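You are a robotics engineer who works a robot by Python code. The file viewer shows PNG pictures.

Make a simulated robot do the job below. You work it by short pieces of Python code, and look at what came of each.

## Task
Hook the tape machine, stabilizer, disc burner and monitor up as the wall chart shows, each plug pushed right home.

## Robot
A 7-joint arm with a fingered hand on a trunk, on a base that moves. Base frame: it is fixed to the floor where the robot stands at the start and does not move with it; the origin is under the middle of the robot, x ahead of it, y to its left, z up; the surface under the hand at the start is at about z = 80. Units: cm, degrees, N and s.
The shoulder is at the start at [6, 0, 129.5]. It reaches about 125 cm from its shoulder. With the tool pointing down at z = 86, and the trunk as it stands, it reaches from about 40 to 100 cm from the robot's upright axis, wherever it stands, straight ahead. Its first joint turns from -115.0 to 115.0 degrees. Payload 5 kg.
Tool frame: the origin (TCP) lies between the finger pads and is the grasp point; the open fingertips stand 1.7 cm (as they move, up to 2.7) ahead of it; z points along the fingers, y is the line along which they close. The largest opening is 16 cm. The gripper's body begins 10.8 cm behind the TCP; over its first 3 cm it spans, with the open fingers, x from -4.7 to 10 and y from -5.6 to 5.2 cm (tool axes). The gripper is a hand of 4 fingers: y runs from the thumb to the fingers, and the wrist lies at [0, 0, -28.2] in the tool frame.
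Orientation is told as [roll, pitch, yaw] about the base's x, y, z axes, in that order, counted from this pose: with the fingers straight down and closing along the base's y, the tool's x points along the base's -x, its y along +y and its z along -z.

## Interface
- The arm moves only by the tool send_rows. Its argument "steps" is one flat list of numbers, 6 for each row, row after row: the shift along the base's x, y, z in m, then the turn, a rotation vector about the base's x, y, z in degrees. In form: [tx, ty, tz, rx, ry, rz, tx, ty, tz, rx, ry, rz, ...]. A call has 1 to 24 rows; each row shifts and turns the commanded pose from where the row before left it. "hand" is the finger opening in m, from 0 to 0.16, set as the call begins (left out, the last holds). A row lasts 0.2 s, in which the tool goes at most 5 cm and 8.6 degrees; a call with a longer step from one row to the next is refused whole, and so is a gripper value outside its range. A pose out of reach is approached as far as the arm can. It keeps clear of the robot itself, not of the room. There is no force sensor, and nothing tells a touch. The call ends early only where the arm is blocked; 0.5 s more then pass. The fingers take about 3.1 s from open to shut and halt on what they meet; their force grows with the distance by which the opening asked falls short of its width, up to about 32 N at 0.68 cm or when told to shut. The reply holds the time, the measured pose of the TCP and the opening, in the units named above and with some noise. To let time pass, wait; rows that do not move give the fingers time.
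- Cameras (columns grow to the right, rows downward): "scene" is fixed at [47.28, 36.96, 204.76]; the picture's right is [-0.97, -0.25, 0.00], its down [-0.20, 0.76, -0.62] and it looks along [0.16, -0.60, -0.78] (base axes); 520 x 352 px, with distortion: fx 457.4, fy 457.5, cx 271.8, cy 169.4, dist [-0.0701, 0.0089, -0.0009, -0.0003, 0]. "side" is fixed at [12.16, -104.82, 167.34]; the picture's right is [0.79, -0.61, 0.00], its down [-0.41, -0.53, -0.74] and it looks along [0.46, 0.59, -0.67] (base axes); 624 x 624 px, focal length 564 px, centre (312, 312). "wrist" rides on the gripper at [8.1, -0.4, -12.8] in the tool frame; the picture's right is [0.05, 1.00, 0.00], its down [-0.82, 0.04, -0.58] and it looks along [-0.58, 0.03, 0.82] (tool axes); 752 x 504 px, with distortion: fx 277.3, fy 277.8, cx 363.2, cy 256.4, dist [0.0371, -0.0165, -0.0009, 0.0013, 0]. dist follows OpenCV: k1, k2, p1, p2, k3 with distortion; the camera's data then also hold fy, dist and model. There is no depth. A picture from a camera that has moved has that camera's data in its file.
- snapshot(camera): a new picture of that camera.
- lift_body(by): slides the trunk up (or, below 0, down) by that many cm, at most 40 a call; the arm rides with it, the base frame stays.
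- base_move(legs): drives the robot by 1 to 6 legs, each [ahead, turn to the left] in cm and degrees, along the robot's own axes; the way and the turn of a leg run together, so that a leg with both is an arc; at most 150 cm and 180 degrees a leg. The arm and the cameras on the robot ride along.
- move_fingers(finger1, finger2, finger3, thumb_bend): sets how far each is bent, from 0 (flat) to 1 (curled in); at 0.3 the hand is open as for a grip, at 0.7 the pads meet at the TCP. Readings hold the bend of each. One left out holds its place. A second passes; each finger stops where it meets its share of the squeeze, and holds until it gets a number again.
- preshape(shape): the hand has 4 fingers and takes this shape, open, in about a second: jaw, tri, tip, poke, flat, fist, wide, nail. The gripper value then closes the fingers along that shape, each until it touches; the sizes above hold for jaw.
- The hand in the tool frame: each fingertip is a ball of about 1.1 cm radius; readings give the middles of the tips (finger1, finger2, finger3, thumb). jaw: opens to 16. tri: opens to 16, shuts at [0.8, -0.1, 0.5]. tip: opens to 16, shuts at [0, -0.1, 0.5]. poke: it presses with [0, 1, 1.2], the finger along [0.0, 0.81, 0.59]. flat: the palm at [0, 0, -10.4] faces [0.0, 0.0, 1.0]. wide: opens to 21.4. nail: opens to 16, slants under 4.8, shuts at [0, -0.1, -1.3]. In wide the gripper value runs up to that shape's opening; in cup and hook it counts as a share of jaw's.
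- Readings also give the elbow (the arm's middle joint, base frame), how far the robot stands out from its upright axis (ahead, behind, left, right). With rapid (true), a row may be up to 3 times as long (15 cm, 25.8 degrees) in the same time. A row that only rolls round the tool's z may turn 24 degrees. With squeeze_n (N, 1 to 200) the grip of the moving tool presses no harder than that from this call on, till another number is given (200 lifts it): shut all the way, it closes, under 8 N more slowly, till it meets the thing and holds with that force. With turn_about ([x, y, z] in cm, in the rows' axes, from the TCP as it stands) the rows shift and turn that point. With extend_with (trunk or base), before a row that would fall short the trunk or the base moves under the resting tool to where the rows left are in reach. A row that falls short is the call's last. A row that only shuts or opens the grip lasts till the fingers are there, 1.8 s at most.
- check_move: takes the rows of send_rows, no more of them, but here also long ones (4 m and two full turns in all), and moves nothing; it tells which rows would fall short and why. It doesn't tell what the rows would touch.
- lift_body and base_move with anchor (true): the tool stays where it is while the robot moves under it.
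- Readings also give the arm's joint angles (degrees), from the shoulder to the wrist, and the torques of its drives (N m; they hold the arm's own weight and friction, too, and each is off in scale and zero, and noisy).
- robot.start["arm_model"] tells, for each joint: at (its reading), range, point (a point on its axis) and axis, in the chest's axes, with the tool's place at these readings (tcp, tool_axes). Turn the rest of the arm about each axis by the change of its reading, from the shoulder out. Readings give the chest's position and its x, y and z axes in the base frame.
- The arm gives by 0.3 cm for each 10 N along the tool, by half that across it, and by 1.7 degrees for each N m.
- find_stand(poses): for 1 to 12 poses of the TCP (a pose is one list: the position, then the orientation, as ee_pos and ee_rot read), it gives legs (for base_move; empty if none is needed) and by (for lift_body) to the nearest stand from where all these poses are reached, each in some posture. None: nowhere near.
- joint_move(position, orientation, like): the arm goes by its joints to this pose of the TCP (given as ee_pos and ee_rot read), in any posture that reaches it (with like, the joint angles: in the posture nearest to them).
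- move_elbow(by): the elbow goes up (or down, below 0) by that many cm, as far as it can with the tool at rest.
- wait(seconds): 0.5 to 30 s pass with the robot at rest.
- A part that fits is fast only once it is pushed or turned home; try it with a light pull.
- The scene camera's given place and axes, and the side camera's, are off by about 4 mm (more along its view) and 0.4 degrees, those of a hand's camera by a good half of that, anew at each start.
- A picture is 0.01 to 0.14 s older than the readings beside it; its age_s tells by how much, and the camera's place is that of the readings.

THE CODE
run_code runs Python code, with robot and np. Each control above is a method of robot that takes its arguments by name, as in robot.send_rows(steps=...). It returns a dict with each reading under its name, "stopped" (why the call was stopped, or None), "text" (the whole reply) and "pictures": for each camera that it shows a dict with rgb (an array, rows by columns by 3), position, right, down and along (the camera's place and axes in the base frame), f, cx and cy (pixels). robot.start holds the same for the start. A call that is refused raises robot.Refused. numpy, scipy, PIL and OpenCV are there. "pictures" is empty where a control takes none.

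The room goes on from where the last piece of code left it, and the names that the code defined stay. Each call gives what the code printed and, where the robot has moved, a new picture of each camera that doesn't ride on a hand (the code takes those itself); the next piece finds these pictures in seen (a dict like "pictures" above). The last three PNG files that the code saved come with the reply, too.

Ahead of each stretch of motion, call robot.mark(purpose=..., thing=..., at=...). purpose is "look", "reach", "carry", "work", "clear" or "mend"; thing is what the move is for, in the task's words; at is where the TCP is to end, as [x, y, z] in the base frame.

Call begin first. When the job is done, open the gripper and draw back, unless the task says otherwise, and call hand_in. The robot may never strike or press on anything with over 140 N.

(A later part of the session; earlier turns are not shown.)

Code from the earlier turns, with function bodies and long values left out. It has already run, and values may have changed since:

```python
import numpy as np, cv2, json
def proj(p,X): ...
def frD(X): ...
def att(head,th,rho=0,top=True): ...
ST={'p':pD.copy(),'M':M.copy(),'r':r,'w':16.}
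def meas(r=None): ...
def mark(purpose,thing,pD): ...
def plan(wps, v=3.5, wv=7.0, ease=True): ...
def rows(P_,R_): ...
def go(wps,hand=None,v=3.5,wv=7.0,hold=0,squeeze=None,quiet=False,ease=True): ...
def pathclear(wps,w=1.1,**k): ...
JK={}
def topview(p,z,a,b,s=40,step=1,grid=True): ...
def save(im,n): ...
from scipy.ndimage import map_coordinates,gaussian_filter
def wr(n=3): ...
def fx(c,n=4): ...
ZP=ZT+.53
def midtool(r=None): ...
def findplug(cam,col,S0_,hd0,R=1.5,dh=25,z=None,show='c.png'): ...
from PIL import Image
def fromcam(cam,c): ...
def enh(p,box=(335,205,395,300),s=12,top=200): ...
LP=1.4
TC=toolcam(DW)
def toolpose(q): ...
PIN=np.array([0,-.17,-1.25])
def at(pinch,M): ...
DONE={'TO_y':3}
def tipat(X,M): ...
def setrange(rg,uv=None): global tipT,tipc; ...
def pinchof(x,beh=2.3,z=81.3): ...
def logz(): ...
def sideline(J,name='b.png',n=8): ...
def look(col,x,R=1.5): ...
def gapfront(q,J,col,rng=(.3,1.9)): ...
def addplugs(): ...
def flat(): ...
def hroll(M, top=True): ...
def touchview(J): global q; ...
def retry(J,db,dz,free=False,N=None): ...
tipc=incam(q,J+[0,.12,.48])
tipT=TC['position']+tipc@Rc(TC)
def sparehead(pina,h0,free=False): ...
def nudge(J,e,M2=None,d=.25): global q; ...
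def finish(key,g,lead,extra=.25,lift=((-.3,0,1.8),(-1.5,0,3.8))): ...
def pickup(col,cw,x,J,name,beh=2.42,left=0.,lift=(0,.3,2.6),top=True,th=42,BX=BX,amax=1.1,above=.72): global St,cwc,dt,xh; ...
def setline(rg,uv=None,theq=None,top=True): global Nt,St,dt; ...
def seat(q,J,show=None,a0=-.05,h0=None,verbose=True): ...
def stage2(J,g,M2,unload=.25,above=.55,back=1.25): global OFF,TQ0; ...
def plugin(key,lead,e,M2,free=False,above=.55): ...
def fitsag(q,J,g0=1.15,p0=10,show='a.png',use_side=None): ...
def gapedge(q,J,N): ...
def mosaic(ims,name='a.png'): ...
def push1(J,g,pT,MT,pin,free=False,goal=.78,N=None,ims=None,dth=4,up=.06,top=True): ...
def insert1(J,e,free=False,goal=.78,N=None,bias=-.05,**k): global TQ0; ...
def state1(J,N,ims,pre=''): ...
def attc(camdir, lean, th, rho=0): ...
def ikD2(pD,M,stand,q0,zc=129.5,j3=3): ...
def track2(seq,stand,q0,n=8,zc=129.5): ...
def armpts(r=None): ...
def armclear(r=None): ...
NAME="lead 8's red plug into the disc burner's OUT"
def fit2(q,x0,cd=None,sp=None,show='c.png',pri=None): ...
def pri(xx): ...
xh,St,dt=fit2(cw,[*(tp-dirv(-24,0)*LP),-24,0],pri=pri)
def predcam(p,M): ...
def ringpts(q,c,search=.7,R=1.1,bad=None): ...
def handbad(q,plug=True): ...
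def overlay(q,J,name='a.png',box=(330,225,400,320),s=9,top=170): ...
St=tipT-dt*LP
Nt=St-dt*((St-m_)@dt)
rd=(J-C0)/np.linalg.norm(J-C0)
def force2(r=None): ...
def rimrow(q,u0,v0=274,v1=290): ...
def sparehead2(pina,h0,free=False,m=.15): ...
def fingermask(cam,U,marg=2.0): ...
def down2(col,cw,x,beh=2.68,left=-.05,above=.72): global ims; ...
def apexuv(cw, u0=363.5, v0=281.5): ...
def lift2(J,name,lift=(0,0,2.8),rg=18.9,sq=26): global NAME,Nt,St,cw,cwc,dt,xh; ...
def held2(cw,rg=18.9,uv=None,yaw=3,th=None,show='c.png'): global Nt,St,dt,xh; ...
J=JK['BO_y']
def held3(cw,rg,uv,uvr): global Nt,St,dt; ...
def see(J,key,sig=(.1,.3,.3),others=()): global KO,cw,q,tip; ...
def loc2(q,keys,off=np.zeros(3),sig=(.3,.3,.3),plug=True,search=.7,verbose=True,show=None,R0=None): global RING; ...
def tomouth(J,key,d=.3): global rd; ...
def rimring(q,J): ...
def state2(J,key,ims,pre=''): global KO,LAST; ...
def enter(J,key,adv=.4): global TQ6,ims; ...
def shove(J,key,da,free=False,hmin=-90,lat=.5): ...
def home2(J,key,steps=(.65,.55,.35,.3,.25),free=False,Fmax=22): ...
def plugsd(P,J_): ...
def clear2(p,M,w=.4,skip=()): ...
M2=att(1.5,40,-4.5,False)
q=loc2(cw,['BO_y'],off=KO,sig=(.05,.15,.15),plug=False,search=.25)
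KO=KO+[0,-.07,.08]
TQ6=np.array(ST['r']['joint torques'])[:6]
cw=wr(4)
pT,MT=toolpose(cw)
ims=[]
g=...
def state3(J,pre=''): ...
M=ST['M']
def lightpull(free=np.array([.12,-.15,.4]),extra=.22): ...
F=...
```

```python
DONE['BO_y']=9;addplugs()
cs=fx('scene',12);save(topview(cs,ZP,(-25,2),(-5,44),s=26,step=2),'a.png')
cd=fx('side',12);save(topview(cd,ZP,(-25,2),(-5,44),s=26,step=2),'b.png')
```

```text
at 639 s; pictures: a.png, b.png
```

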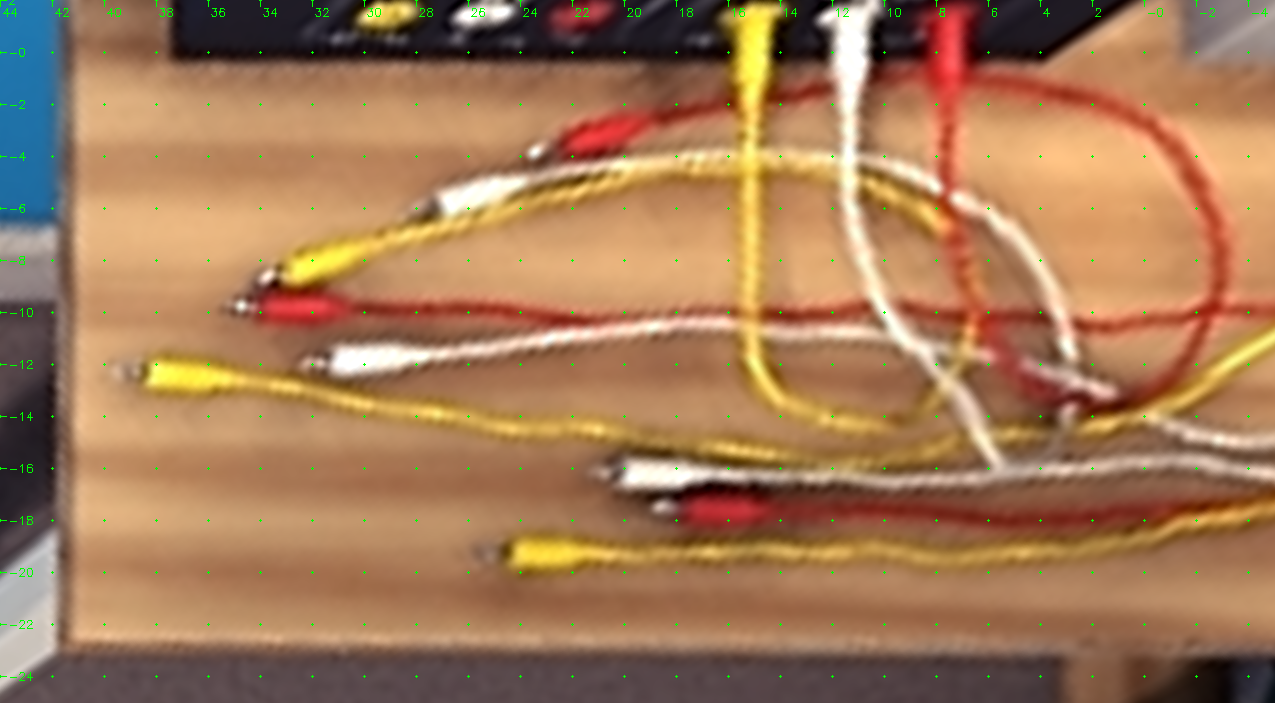

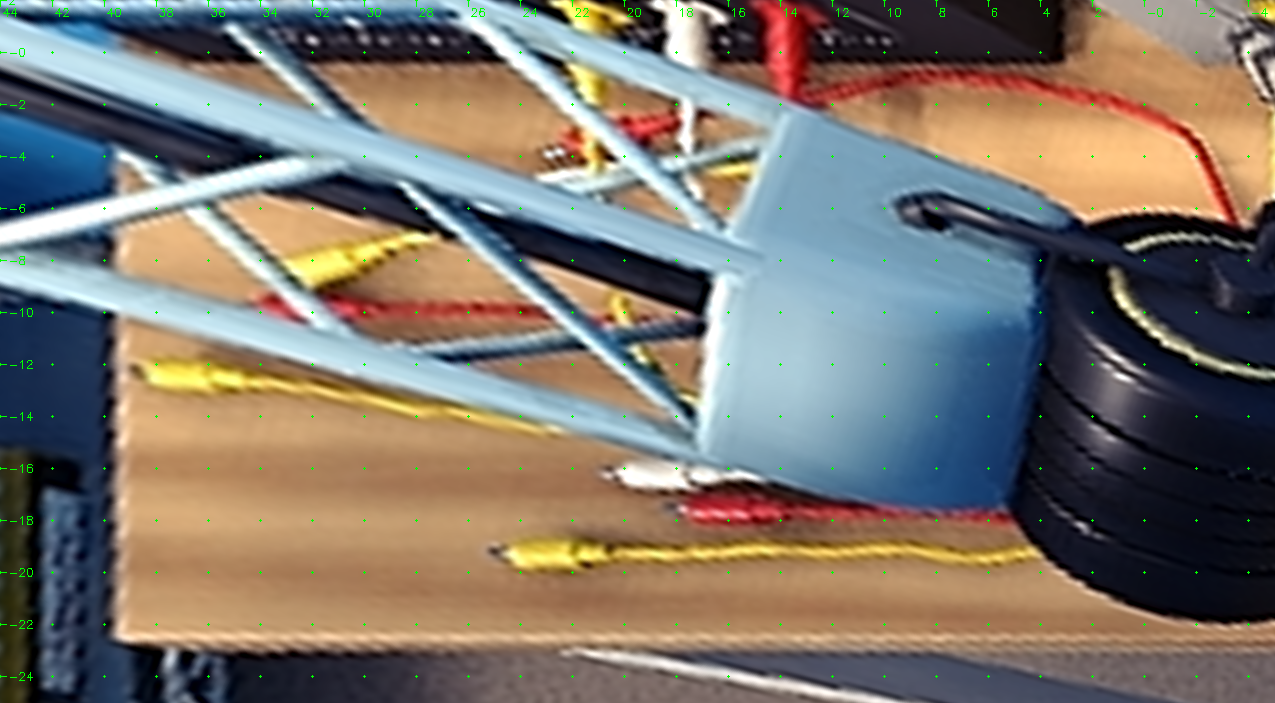

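```python
x9=findplug(cs,'y',[-19.25,24.3],90,R=1.,show='b.png')
x9=np.array([-19.25,24.3,ZP,90,0]);OFF=np.array([.1,-.1,.35])
Mk=att(91,22,0,False);P=pinchof(x9,2.68,81.5);M=ST['M'];p0=ST['p'].copy()
wp=[(p0+[-.3,0,1.9],M),(p0+[-2.5,.3,5],att(6,34,-1,False)),at([-12,-9,92],att(32,24,3,False)),at([-18,10,90.5],att(70,22,2,False)),at(P+[0,-.6,4.2],Mk),at(P+[0,0,1.3],Mk)]
print(pathclear([(p+[0,0,.1],M) for p,M in wp],w=1.5))
P_,R_=plan(wp,4,7);rs=rows(P_,R_);print(len(rs))
print(robot.check_move(steps=[float(v) for r_ in rs[:24] for v in r_])['text'])
```

```text
plug y [-19.12  23.77  80.61  80.91   0.  ] score 0.68 {'body': -0.29, 'rear': 0.2, 'apex': -0.92, 'rel': -0.6, 'pin': -0.07, 'front': 0.79}
(18, [('thumb/BO_y', 0.6), ('f2/BO_y', 1.0), ('thumb/BO_w', 1.1), ('thumb/table', 1.1), ('f2/table', 1.1), ('f2/BI_r', 1.4)])
17
every row is in reach
fingertips at the last pose, as now bent (base frame): [[45.4, -26.9, 82.1], [57.4, -27.6, 82.6], [47.0, -21.6, 84.5], [59.7, -28.5, 82.9]]
at 639 s; pictures: scene, side, b.png
```

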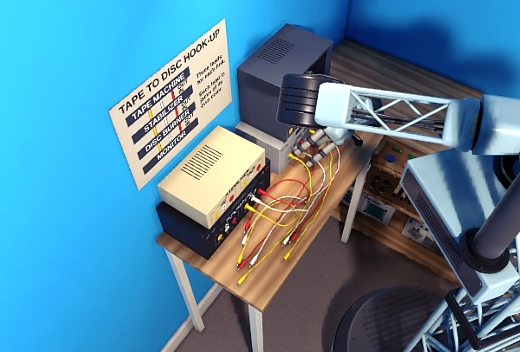

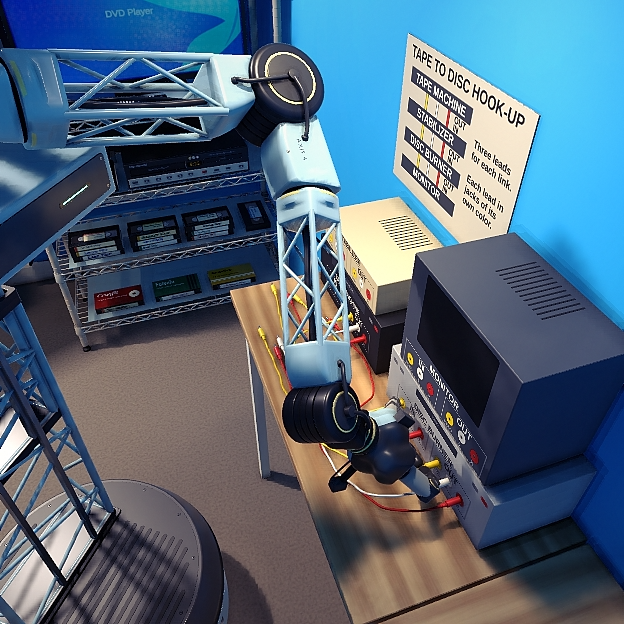

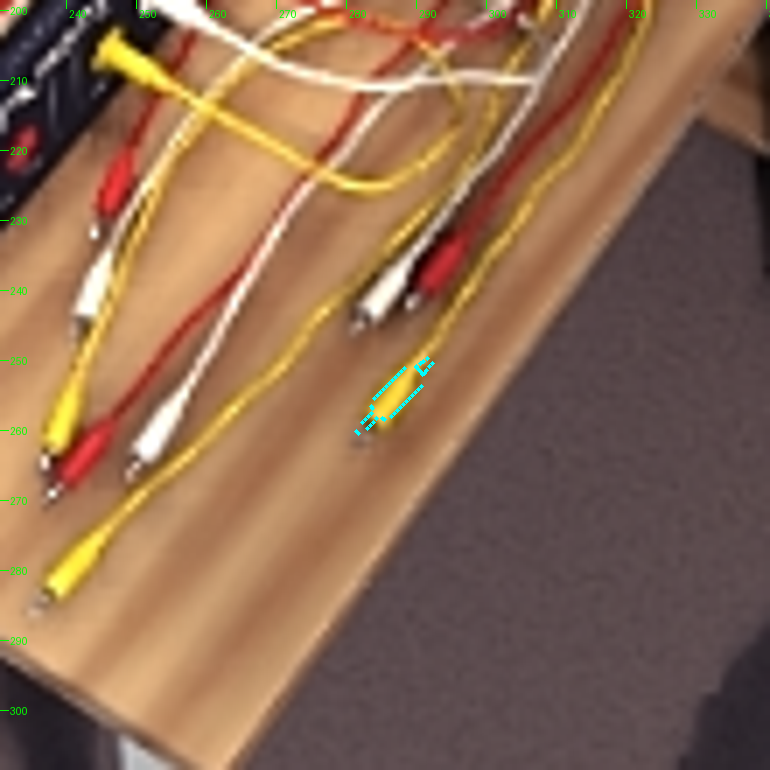

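```python
mark('clear',NAME.replace('into','in'),wp[1][0])
ST['r']=robot.send_rows(steps=[0.]*6,hand=.015,squeeze_n=200);ST['w']=1.5
go(wp[:2],v=1.8,wv=5,quiet=True,ease=False)
mark('reach',"lead 9's other yellow plug",at(P,Mk)[0])
go(wp[2:],v=4,wv=7);armclear()
cw,x=look('y',x9)
save(np.array(Image.fromarray(enh(cw,(200,130,530,350),1,190)).resize((1320,880),Image.BICUBIC)),'a.png')
```

```text
t 644.7 tcp [-19.29  22.03  82.05] err [ 0.23 -0.15  0.76] rot err [ 0.1   0.19 -0.12] w 1.69 stop None
  q [-96.6, 94.3, -46.3, 116.1, -55.0, -75.2, -72.5] tq [-1.26, -38.97, -11.66, 5.39, 0.33, -0.8, -0.04] 
  tips [[3.04, 12.49, -1.46], [0.02, 1.81, -1.19], [-3.02, 12.52, -1.53], [-0.05, -2.08, -1.36]] bend [0.01, 0.71, 0.02, 0.57]
elbow [-35.97  43.72 136.52] wrist [-19.05  11.43 108.18] j6 pt [-19.16  11.54 108.2 ] j5 pt [-28.54  35.14 126.54] {'mon': 18.7, 'stab': 13.4, 'wall': 38.2}
plug y [-19.27  24.18  80.61  90.39   0.  ] score 0.78 {'body': 0.12, 'rear': -0.05, 'apex': -0.69, 'rel': 0.14, 'pin': 0.04, 'front': 0.39}
rel (behind,left,above) [ 2.6  -0.06  2.6 ]
at 645 s; pictures: scene, side, c.png, a.png
```

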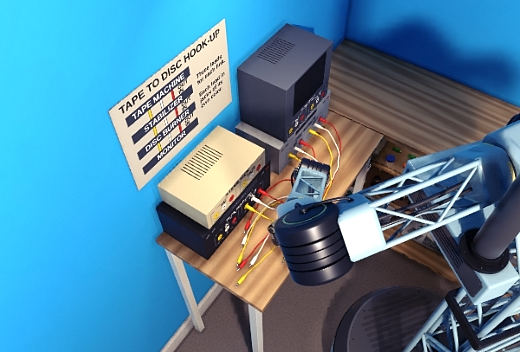

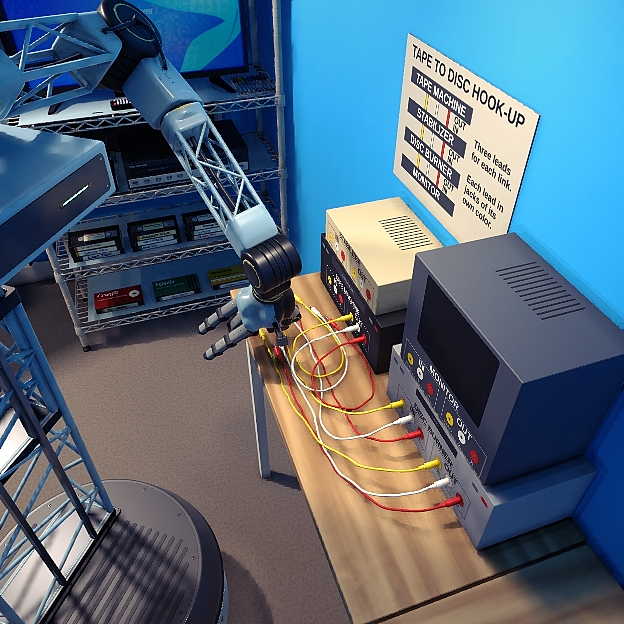

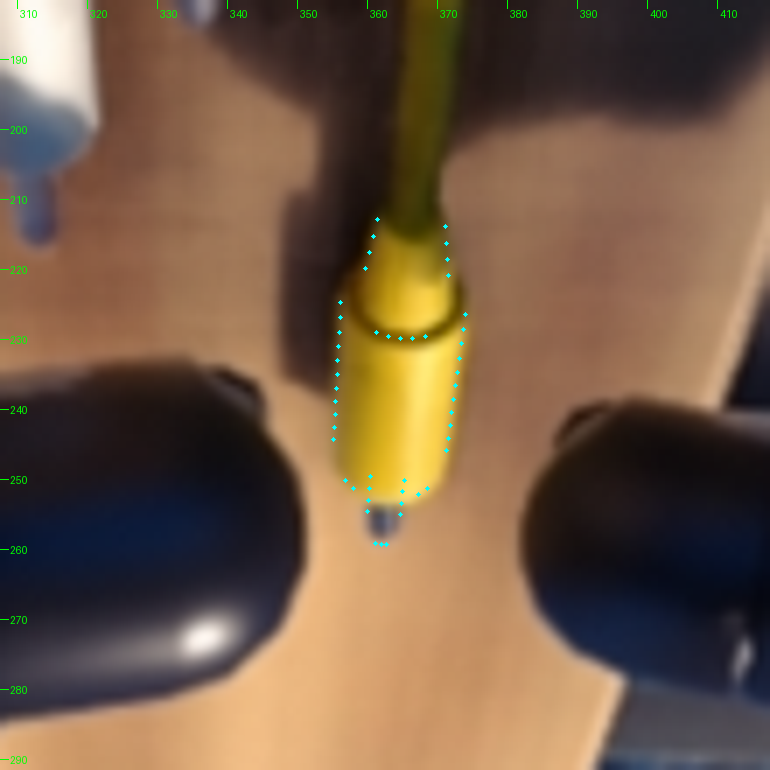

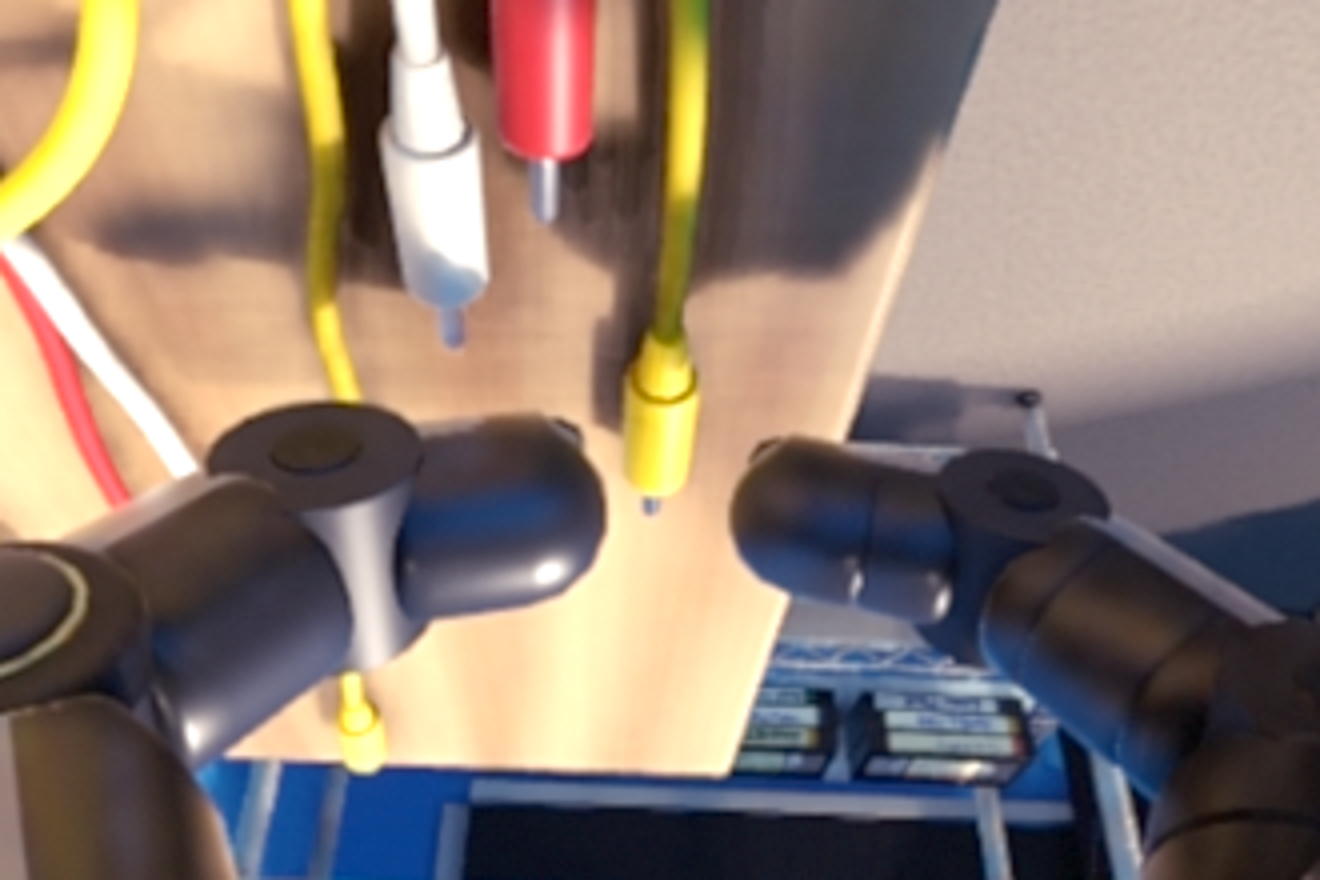

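```python
x7=findplug(cw,'w',[-16.15,20.1],90,R=1.,show=None);x8=findplug(cw,'r',[-17.5,17.6],90,R=1.,show=None)
cw,x=down2('y',cw,x,beh=2.72,left=-.05,above=.70)
```

```text
plug w [-16.29  20.05  80.61  89.24   0.  ] score 0.83 {'body': 0.24, 'rear': -0.13, 'apex': -1.07, 'rel': 0.07, 'pin': 0.03, 'front': 0.29}
plug r [-17.63  17.58  80.61  88.59   0.  ] score 0.80 {'body': 0.12, 'rear': 0.5, 'apex': -0.54, 'rel': -0.15, 'pin': -0.05, 'front': 0.94}
err [ 0.23 -0.01  0.7 ] rot [ 0.2   0.   -0.19] tq [-33.84   6.44  -0.36   0.17] z f/t 81.18 81.49 tips [ 0.03  1.73 -1.19] [-0.03 -1.87 -1.5 ] w 1.48
plug y [-19.19  24.21  80.61  90.2    0.  ] score 0.73 {'body': 0.35, 'rear': -0.01, 'apex': -0.45, 'rel': 0.02, 'pin': 0.04, 'front': 0.63}
rel (behind,left,above) [2.79 0.03 0.8 ]
rim px [364.05 259.22] (ref 362.5,256)
at 646 s; pictures: scene, side, c.png, d.png
```

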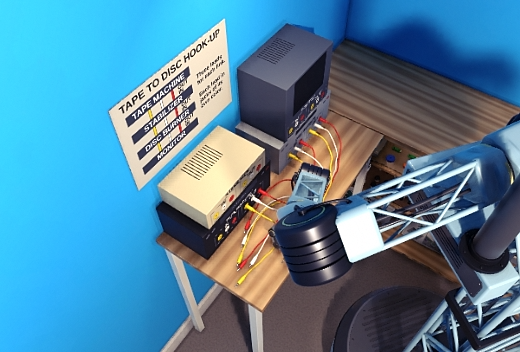

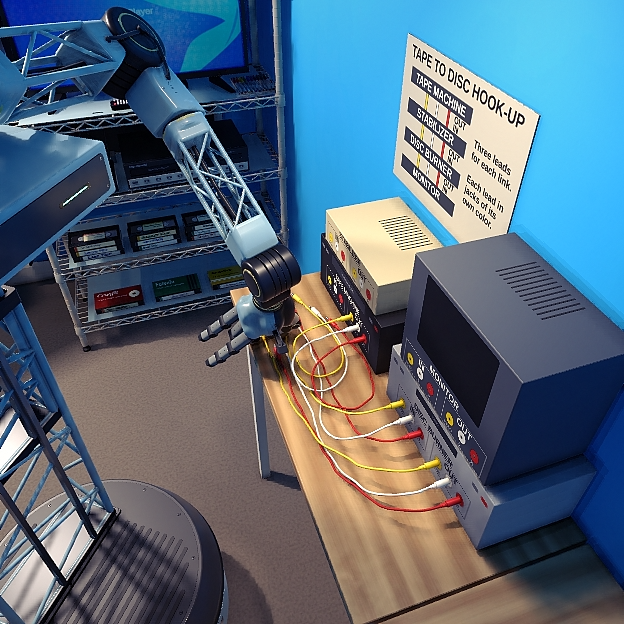

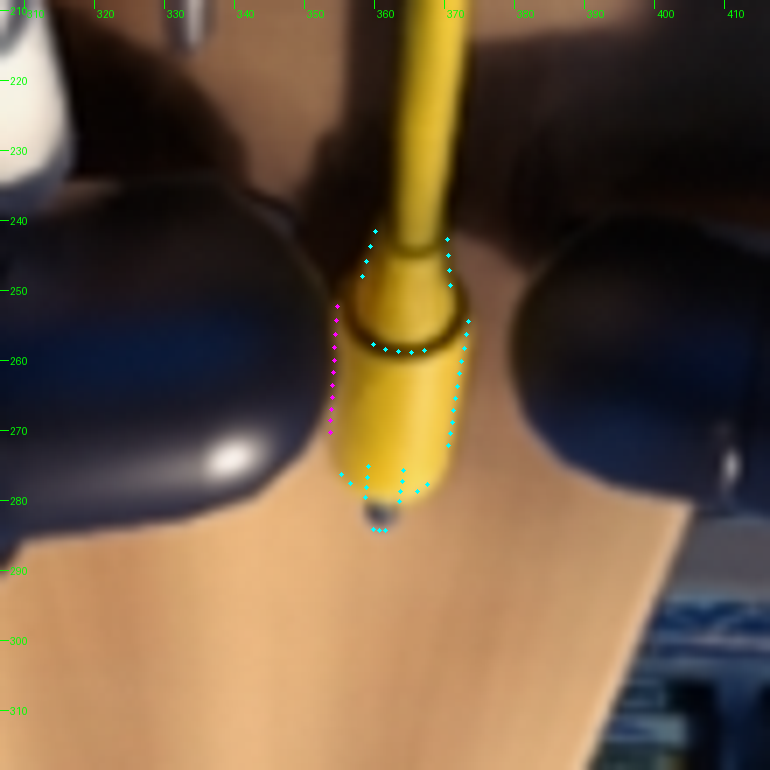

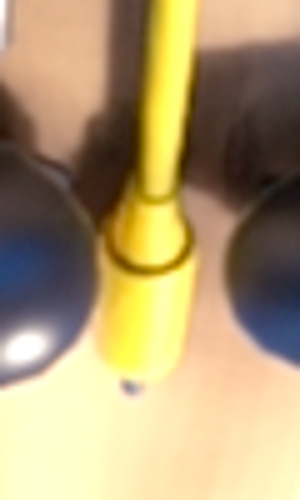

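```python
J=JK['MI_y'];lift2(J,"lead 9's yellow plug into the monitor's IN",lift=(0,-.5,3.5),rg=18.75)
```

```text
err [ 0.23 -0.1   0.7 ] rot [ 0.1   0.09 -0.15] tq [-34.33   4.1   -0.1    0.15] z f/t 81.18 81.4 tips [-0.02  1.14 -1.17] [-0.01 -1.43 -1.41] w 0.51
bend [0.02, 0.74, 0.02, 0.86]
err [ 0.25 -0.15  0.44] rot [ 0.2   0.19 -0.31] tq [-38.28   5.07   0.31  -0.88] z f/t 84.46 84.6 tips [ 0.01  1.05 -1.22] [ 0.03 -1.61 -1.39] w 12.85
pin centre [362.5 282.3] contrast 63
held [-19.32  23.97  83.71  91.16   0.59] sd [0.01 0.03 0.02 0.38 0.51] {'rear': 0.26, 'apex': -0.42, 'rel': -0.05, 'pin': 0.04, 'front': 0.63} 
 St [-2.42 -0.15  0.61] dt [-0.93  0.01  0.37] behind 2.97 above 0.88 theq 21.5 yaw 0.4
tip range 18.75 [[360.81 283.36]]
at 651 s; pictures: scene, side, d.png, c.png
```

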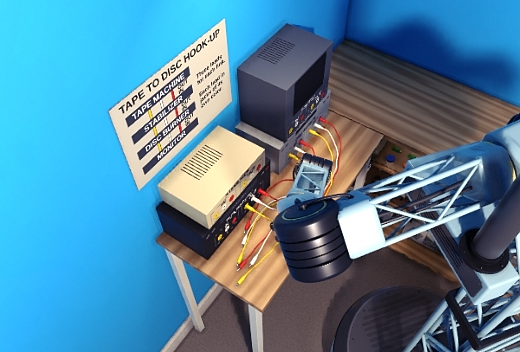

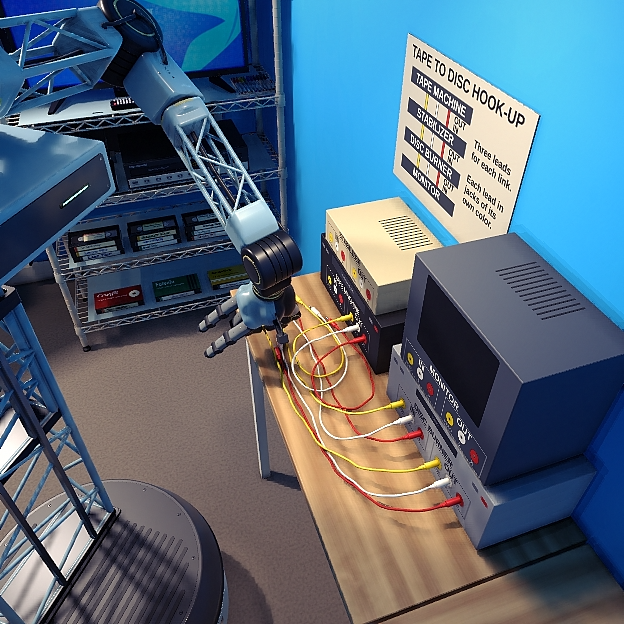

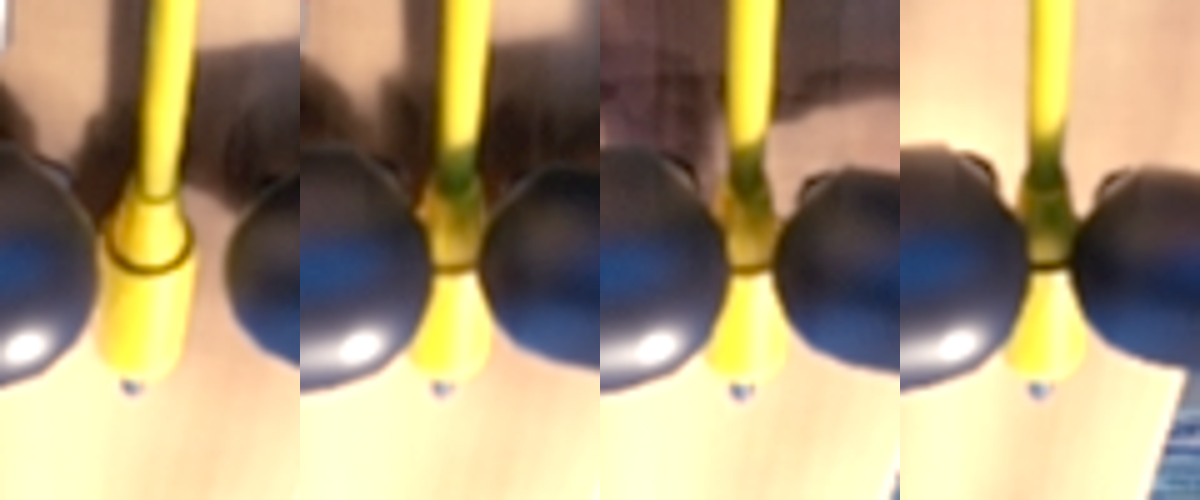

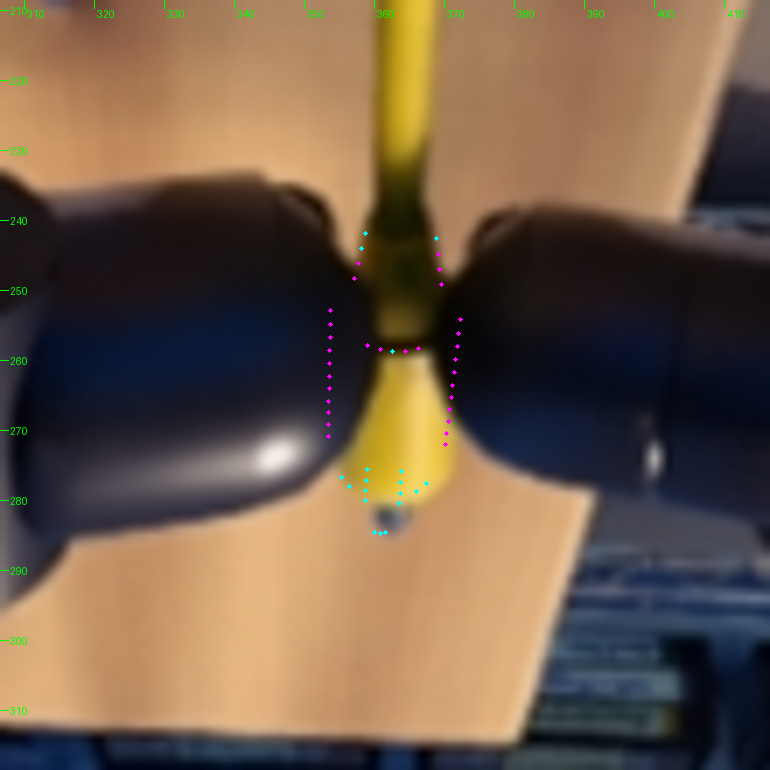

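```python
held3(cw,18.62,(362.5,282.3),(363.7,238.5))
OFF=np.array([-.1,-.2,.15]);Mi=att(0,22,3,False)
wp=[at([-21,15,92.5],att(70,22,1,False)),at([-17.5,2,97.6],att(34,22,2,False)),tipat(J+[-3.2,0,.2],Mi)]
print(pathclear([(p+OFF,M) for p,M in wp],w=.35))
go(wp,v=3,wv=6);armclear()
KO=np.array([-.25,-.05,-.25]);see(J,'MI_y',sig=(.3,.3,.3),others=('MI_w','MI_r','SO_r'));save(enh(q,(100,200,700,420),2,170),'c.png')
```

```text
tip range 18.62 [[362.47 283.48]]
behind 2.84 above 0.91 side 0.11 theq 20.2 yaw 1.9
(16, [('thumb/table', 4.2), ('f2/table', 4.2), ('f3/stab', 4.3), ('thumb/mon', 6.3), ('lug/mon', 6.3), ('f2/mon', 6.3)])
t 655.0 tcp [-7.04 -8.09 96.99] err [ 0.13 -0.12  0.68] rot err [ 0.06  0.17 -0.25] w 12.88 stop None
  q [-70.1, 77.0, -52.2, 123.8, -53.3, -57.8, -15.4] tq [-1.55, -38.13, -12.62, 1.73, 0.95, -0.43, -0.01] 
  tips [[2.96, 12.49, -1.51], [0.01, 1.05, -1.22], [-3.06, 12.38, -1.48], [0.03, -1.61, -1.39]] bend [0.01, 0.74, 0.02, 0.86]
elbow [-20.87  26.38 152.19] wrist [-17.53  -9.44 123.13] j6 pt [-17.45  -9.4  122.87] j5 pt [-16.98  15.14 142.33] {'mon': 9.0, 'stab': 20.6, 'wall': 34.4}
rings [('MI_y', 65, 1.058, 169), ('MI_w', 48, 1.053, 256)] off [-0.55  0.03 -0.1 ] rms 0.19
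to hole [ 3.37 -0.07 -0.48]
side px per cm z [ 0.68 -4.04]
at 655 s; pictures: scene, side, a.png, b.png, c.png
```

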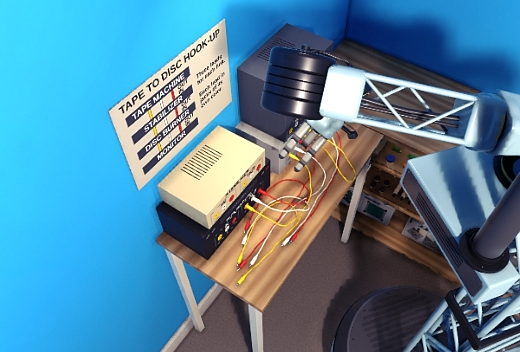

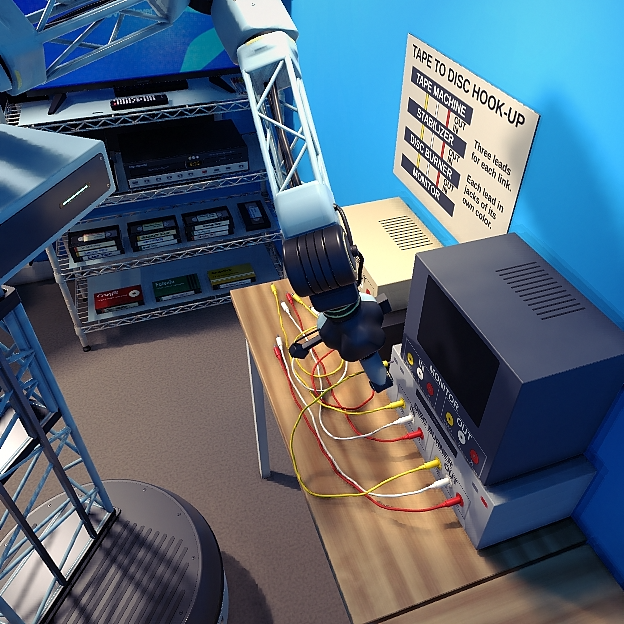

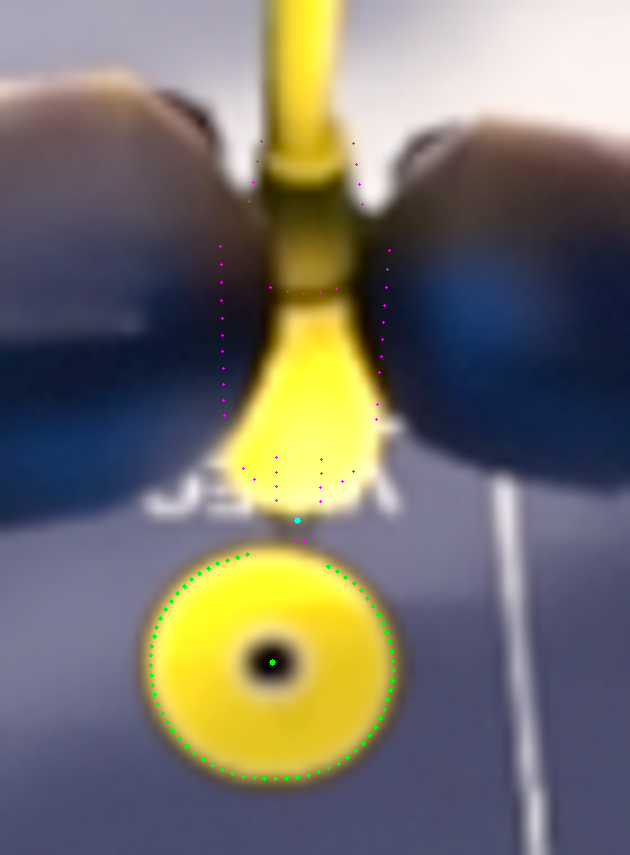

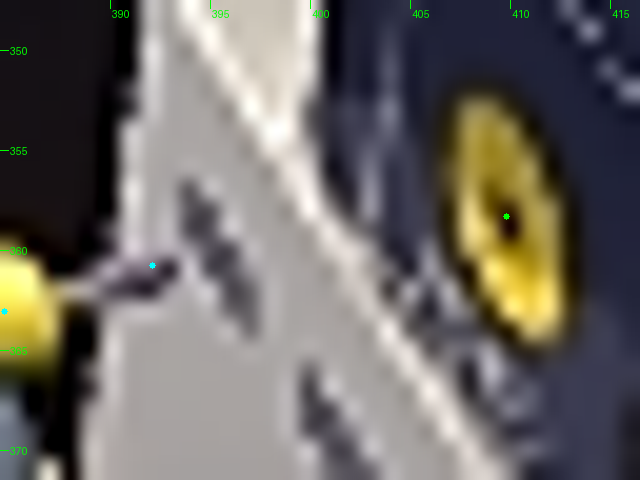

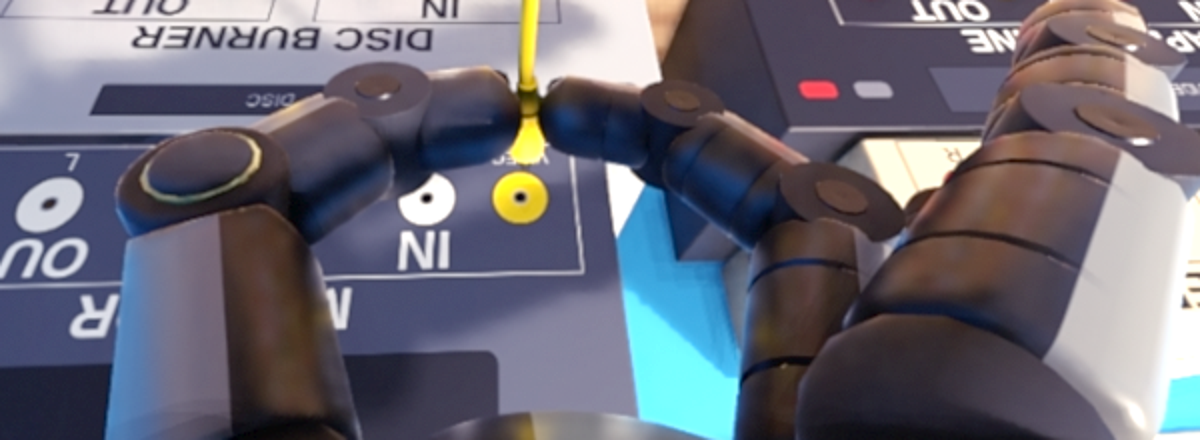

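```python
q=loc2(cw,['MI_y','MI_w','MO_w'],off=np.array([-.25,-.05,-.25]));KO=q['off'].copy()
def siderange(uv,J,huv=None):
    global St,Nt
    cd=fx('side',2);o=np.zeros(2) if huv is None else np.array(huv)-proj(cd,frD(J))[0];u=tipc/np.linalg.norm(tipc)
    rs=np.arange(17.8,19.6,.01);e=[np.linalg.norm(proj(cd,frD(fromcam(q,u*r)))[0]+o-uv) for r in rs];i=int(np.argmin(e));print('range %.2f miss %.2f px'%(rs[i],e[i]));return rs[i]
def setrg(rg):
    global St,Nt
    setrange(rg);St=tipT-dt*LP;Nt=St-dt*((St-midtool())@dt);print('behind %.2f above %.2f'%((St-midtool())@dt,(St-midtool())@np.array([dt[2],0,-dt[0]])))
rg=siderange((393.2,360.9),J,(409.95,358.5));setrg(rg);print(J-fromcam(q,tipc))
```

```text
rings [('MI_y', 65, 1.056, 169), ('MI_w', 48, 1.063, 256), ('MO_w', 72, 1.063, 173)] off [-0.43  0.03 -0.12] rms 0.61
range 18.70 miss 0.01 px
behind 2.91 above 0.95
[ 3.18 -0.08 -0.43]
at 655 s; pictures: none, as the robot has not moved
```

```python
def tomouth(J,key,d=.3,M2=None,others=()):
    global rd
    M=ST['M'];M2=M if M2 is None else M2
    pT,MT=toolpose(q);rd=MT@(tipT-TC['position']);rd/=np.linalg.norm(rd);c=fromcam(q,tipc)-MT@dt*.16;e=J-c;cT=tipT-dt*.16
    mark('work',NAME,ST['p']+e+[1.2,0,0]);p1=ST['p']+M@cT-M2@cT+e-rd*(d+.14)
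    go([(p1,M2)],v=.8 if e[0]>1.5 else .25,wv=2,quiet=True);see(J,key,sig=(.03,.3,.3),others=others)
M2=att(-1,21.5,3,False);print(clear2(tipat(J+[1.45,0,0],M2)[0]+OFF,M2,.4))
tomouth(J,'MI_y',M2=M2)
```

```text
[('lug/mon', 1.56), ('f3/stab', 1.62), ('f2/mon', 1.66), ('thumb/mon', 1.7)]
rings [('MI_y', 41, 1.063, 105)] off [-0.43 -0.17 -0.09] rms 0.17
to hole [ 0.42  0.1  -0.15]
side px per cm z [ 0.68 -4.04]
at 657 s; pictures: scene, side, a.png, b.png
```

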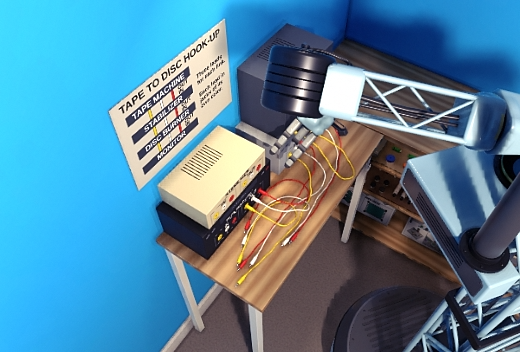

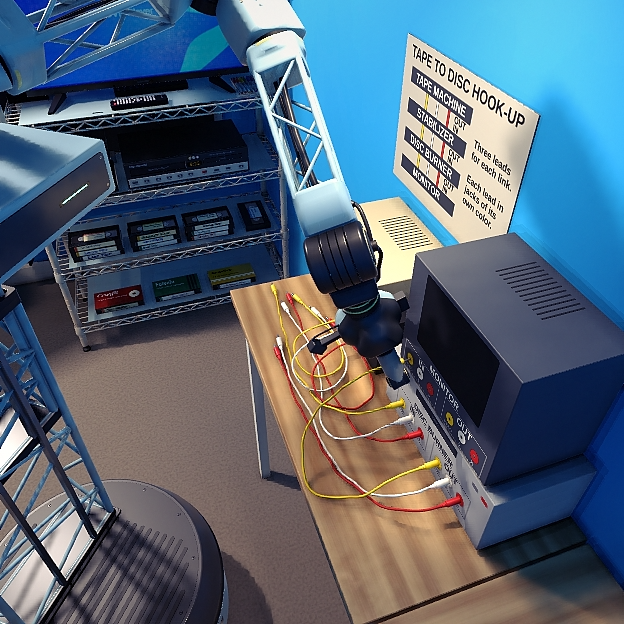

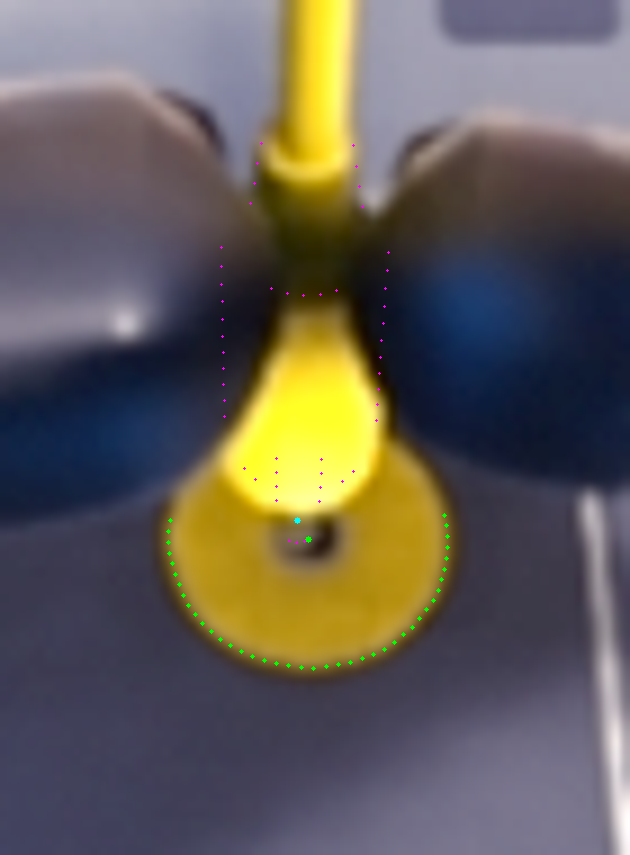

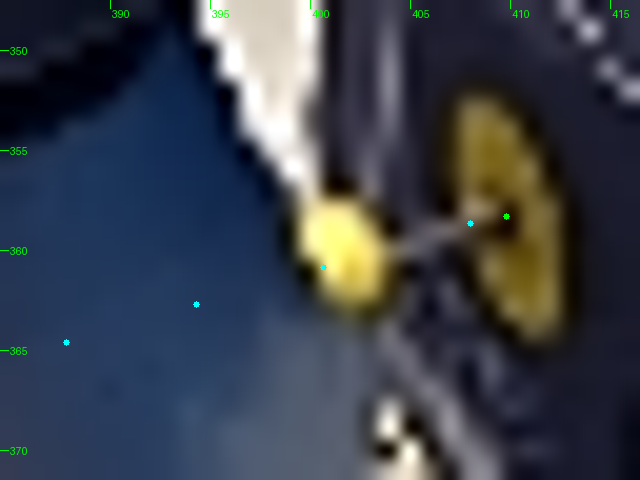

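```python
def rimring(q,J,a0=None):
    uh=proj(q,frD(J))[0];g=[gaussian_filter(q['rgb'][...,k].astype(float),.5) for k in range(3)]
    def edge(u0,v0,v1,R,dus=(-3,-2,-1,1,2,3)):
        v=np.arange(v0,v1,.1);pr=0
        for du in dus:
            dv=-(R-np.sqrt(R**2-du**2))*.9;pr=pr+np.stack([map_coordinates(k,[v+dv,np.full(len(v),u0+du)],order=3) for k in g],-1)/6
        gr=np.linalg.norm(np.gradient(pr,axis=0),axis=1)*10;i=gr.argmax();return v[i],gr[i]
    v0=proj(TC,tipT)[0][1]-2.7
    a,s=edge(uh[0]+.5,v0-7,v0+2,7.9);b,s2=edge(uh[0],max(a+6,uh[1]+11),max(a+10,uh[1]+20),17);return a,b,s,s2
def state2(J,key,ims,pre=''):
    global KO,LAST
    q=loc2(wr(4),[key],off=KO,sig=(.01,.15,.15),verbose=False,search=.3);KO=q['off'].copy();pT,MT=toolpose(q);pin=pT+MT@midtool();F=force2();t=ST['r']['fingertips']
    a,b,s,s2=rimring(q,J);g=(b-a-8.5)/6.1;gk=J[0]-(pT+MT@St)[0];slip=RIM0-a
    print(pre,'F',F,'t7 %.2f'%ST['r']['joint torques'][6],'pinch',pin-J,'nail',(pT+MT@Nt-J)[1:],'sep %.2f'%(t[1][1]-t[3][1]),'slip %.1fpx'%slip,'gap vis %.2f kin %.2f'%(g,gk),'(%.0f %.0f)'%(s,s2),[r['n'] for k,r in q['ob']])
    cd=fx('side',5);u=proj(cd,frD(J))[0].astype(int)
    ims.append(np.vstack([enh(q,(335,225,395,305),4,190),enh(cd,(u[0]-22,u[1]-11,u[0]+8,u[1]+14),8,230)]));LAST=(q,pT,MT,pin,F,g,gk,slip);return LAST
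def enter(J,key,adv=.4):
    global TQ6,ims,RIM0
    RIM0=rimring(q,J)[0];ims=[];TQ6=np.array(ST['r']['joint torques'])[:6];M=ST['M'];pT,MT=toolpose(q);e=J-(fromcam(q,tipc)-MT@dt*.16);print('e',e,'rim',RIM0)
    p1=ST['p']+e;go([(p1,M),(p1+[adv,0,0],M)],v=.2,wv=1.5,quiet=True);r=state2(J,key,ims,'in');mosaic(ims);return r
def shove(J,key,da,free=False,lat=.5,zb=-.12):
    q,pT,MT,pin,F,g,gk,slip=LAST;h0,th,ro=hroll(ST['M'],False)
    n=pT+MT@Nt-J;c=np.array([da,np.clip(-n[1]*lat,-.25,.25),np.clip((zb-n[2])*lat,-.12,.08)])
    h=h0 if free else max(h0,sparehead2(pin[0]+min(da,max(gk,0)+.1),-90)+1.2);M=att(h,th,ro,False)
    go([(ST['p']+ST['M']@Nt+c-M@Nt,M)],v=.2,wv=1.5,quiet=True);r=state2(J,key,ims,'push %.2f h%.1f'%(da,h));mosaic(ims);return r
def home2(J,key,steps=(.55,.5,.4,.3,.25),free=False,Fmax=21):
    for da in steps:
        q,pT,MT,pin,F,g,gk,slip=shove(J,key,da,free)
        if F[0]>Fmax or slip>2.2: break
    return F[0]>Fmax and slip<=2.2 and gk<.2
r_=enter(J,'MI_y')
```

```text
e [ 0.58  0.1  -0.14] rim 281.2827628713035
in F [ 6.1 -0.5 -0.9] t7 -0.07 pinch [-3.81 -0.17  0.86] nail [-0.01 -0.09] sep 2.66 slip 0.3px gap vis 0.71 kin 0.87 (114 50) [33]
at 658 s; pictures: scene, side, a.png
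```

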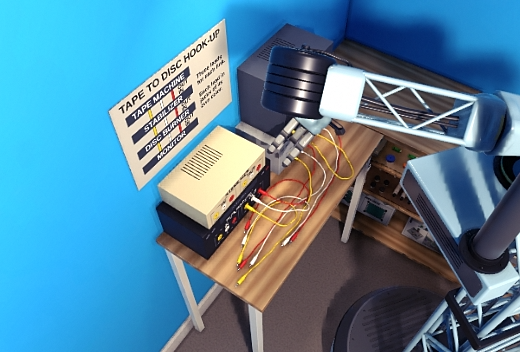

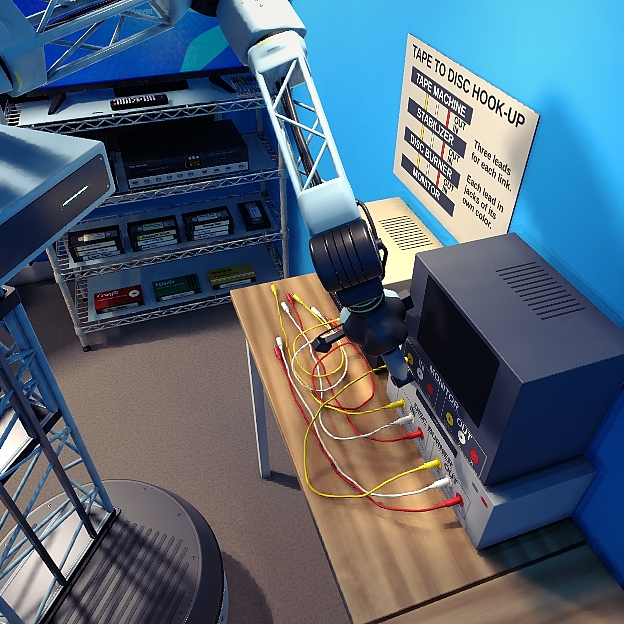

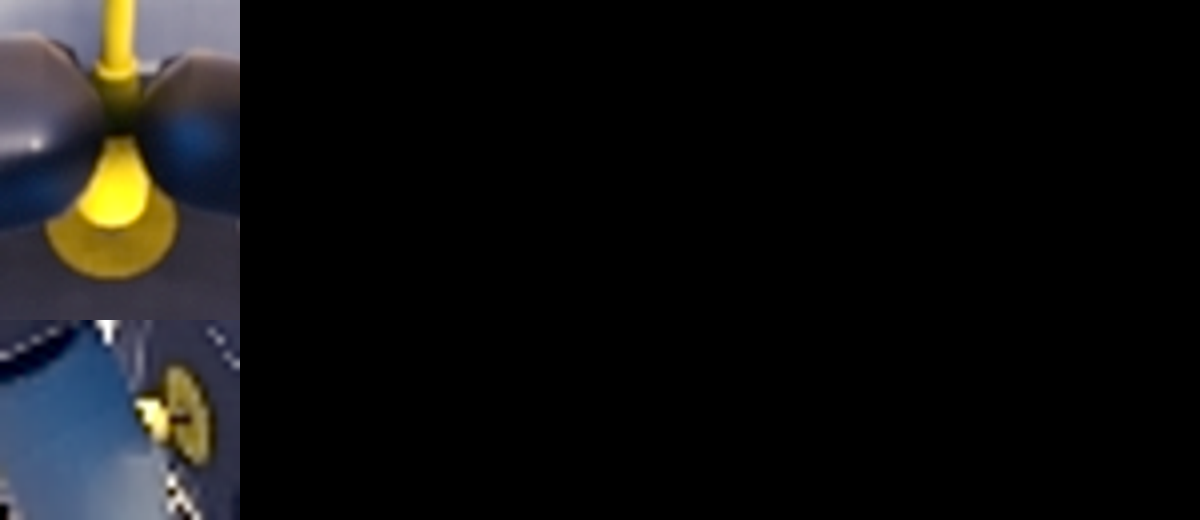

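```python
ok=home2(J,'MI_y',free=True);print(ok);armclear()
```

```text
push 0.55 h-1.0 F [ 7.3 -0.8 -2.4] t7 -0.02 pinch [-3.3  -0.15  0.92] nail [ 0.01 -0.03] sep 2.66 slip 3.6px gap vis 0.56 kin 0.36 (103 41) [20]
False
elbow [-20.81  25.55 152.17] wrist [-13.27  -8.97 122.73] j6 pt [-13.3   -8.89 122.65] j5 pt [-15.6   15.27 142.47] {'mon': 4.8, 'stab': 18.1, 'wall': 30.2}
at 660 s; pictures: scene, side, a.png
```

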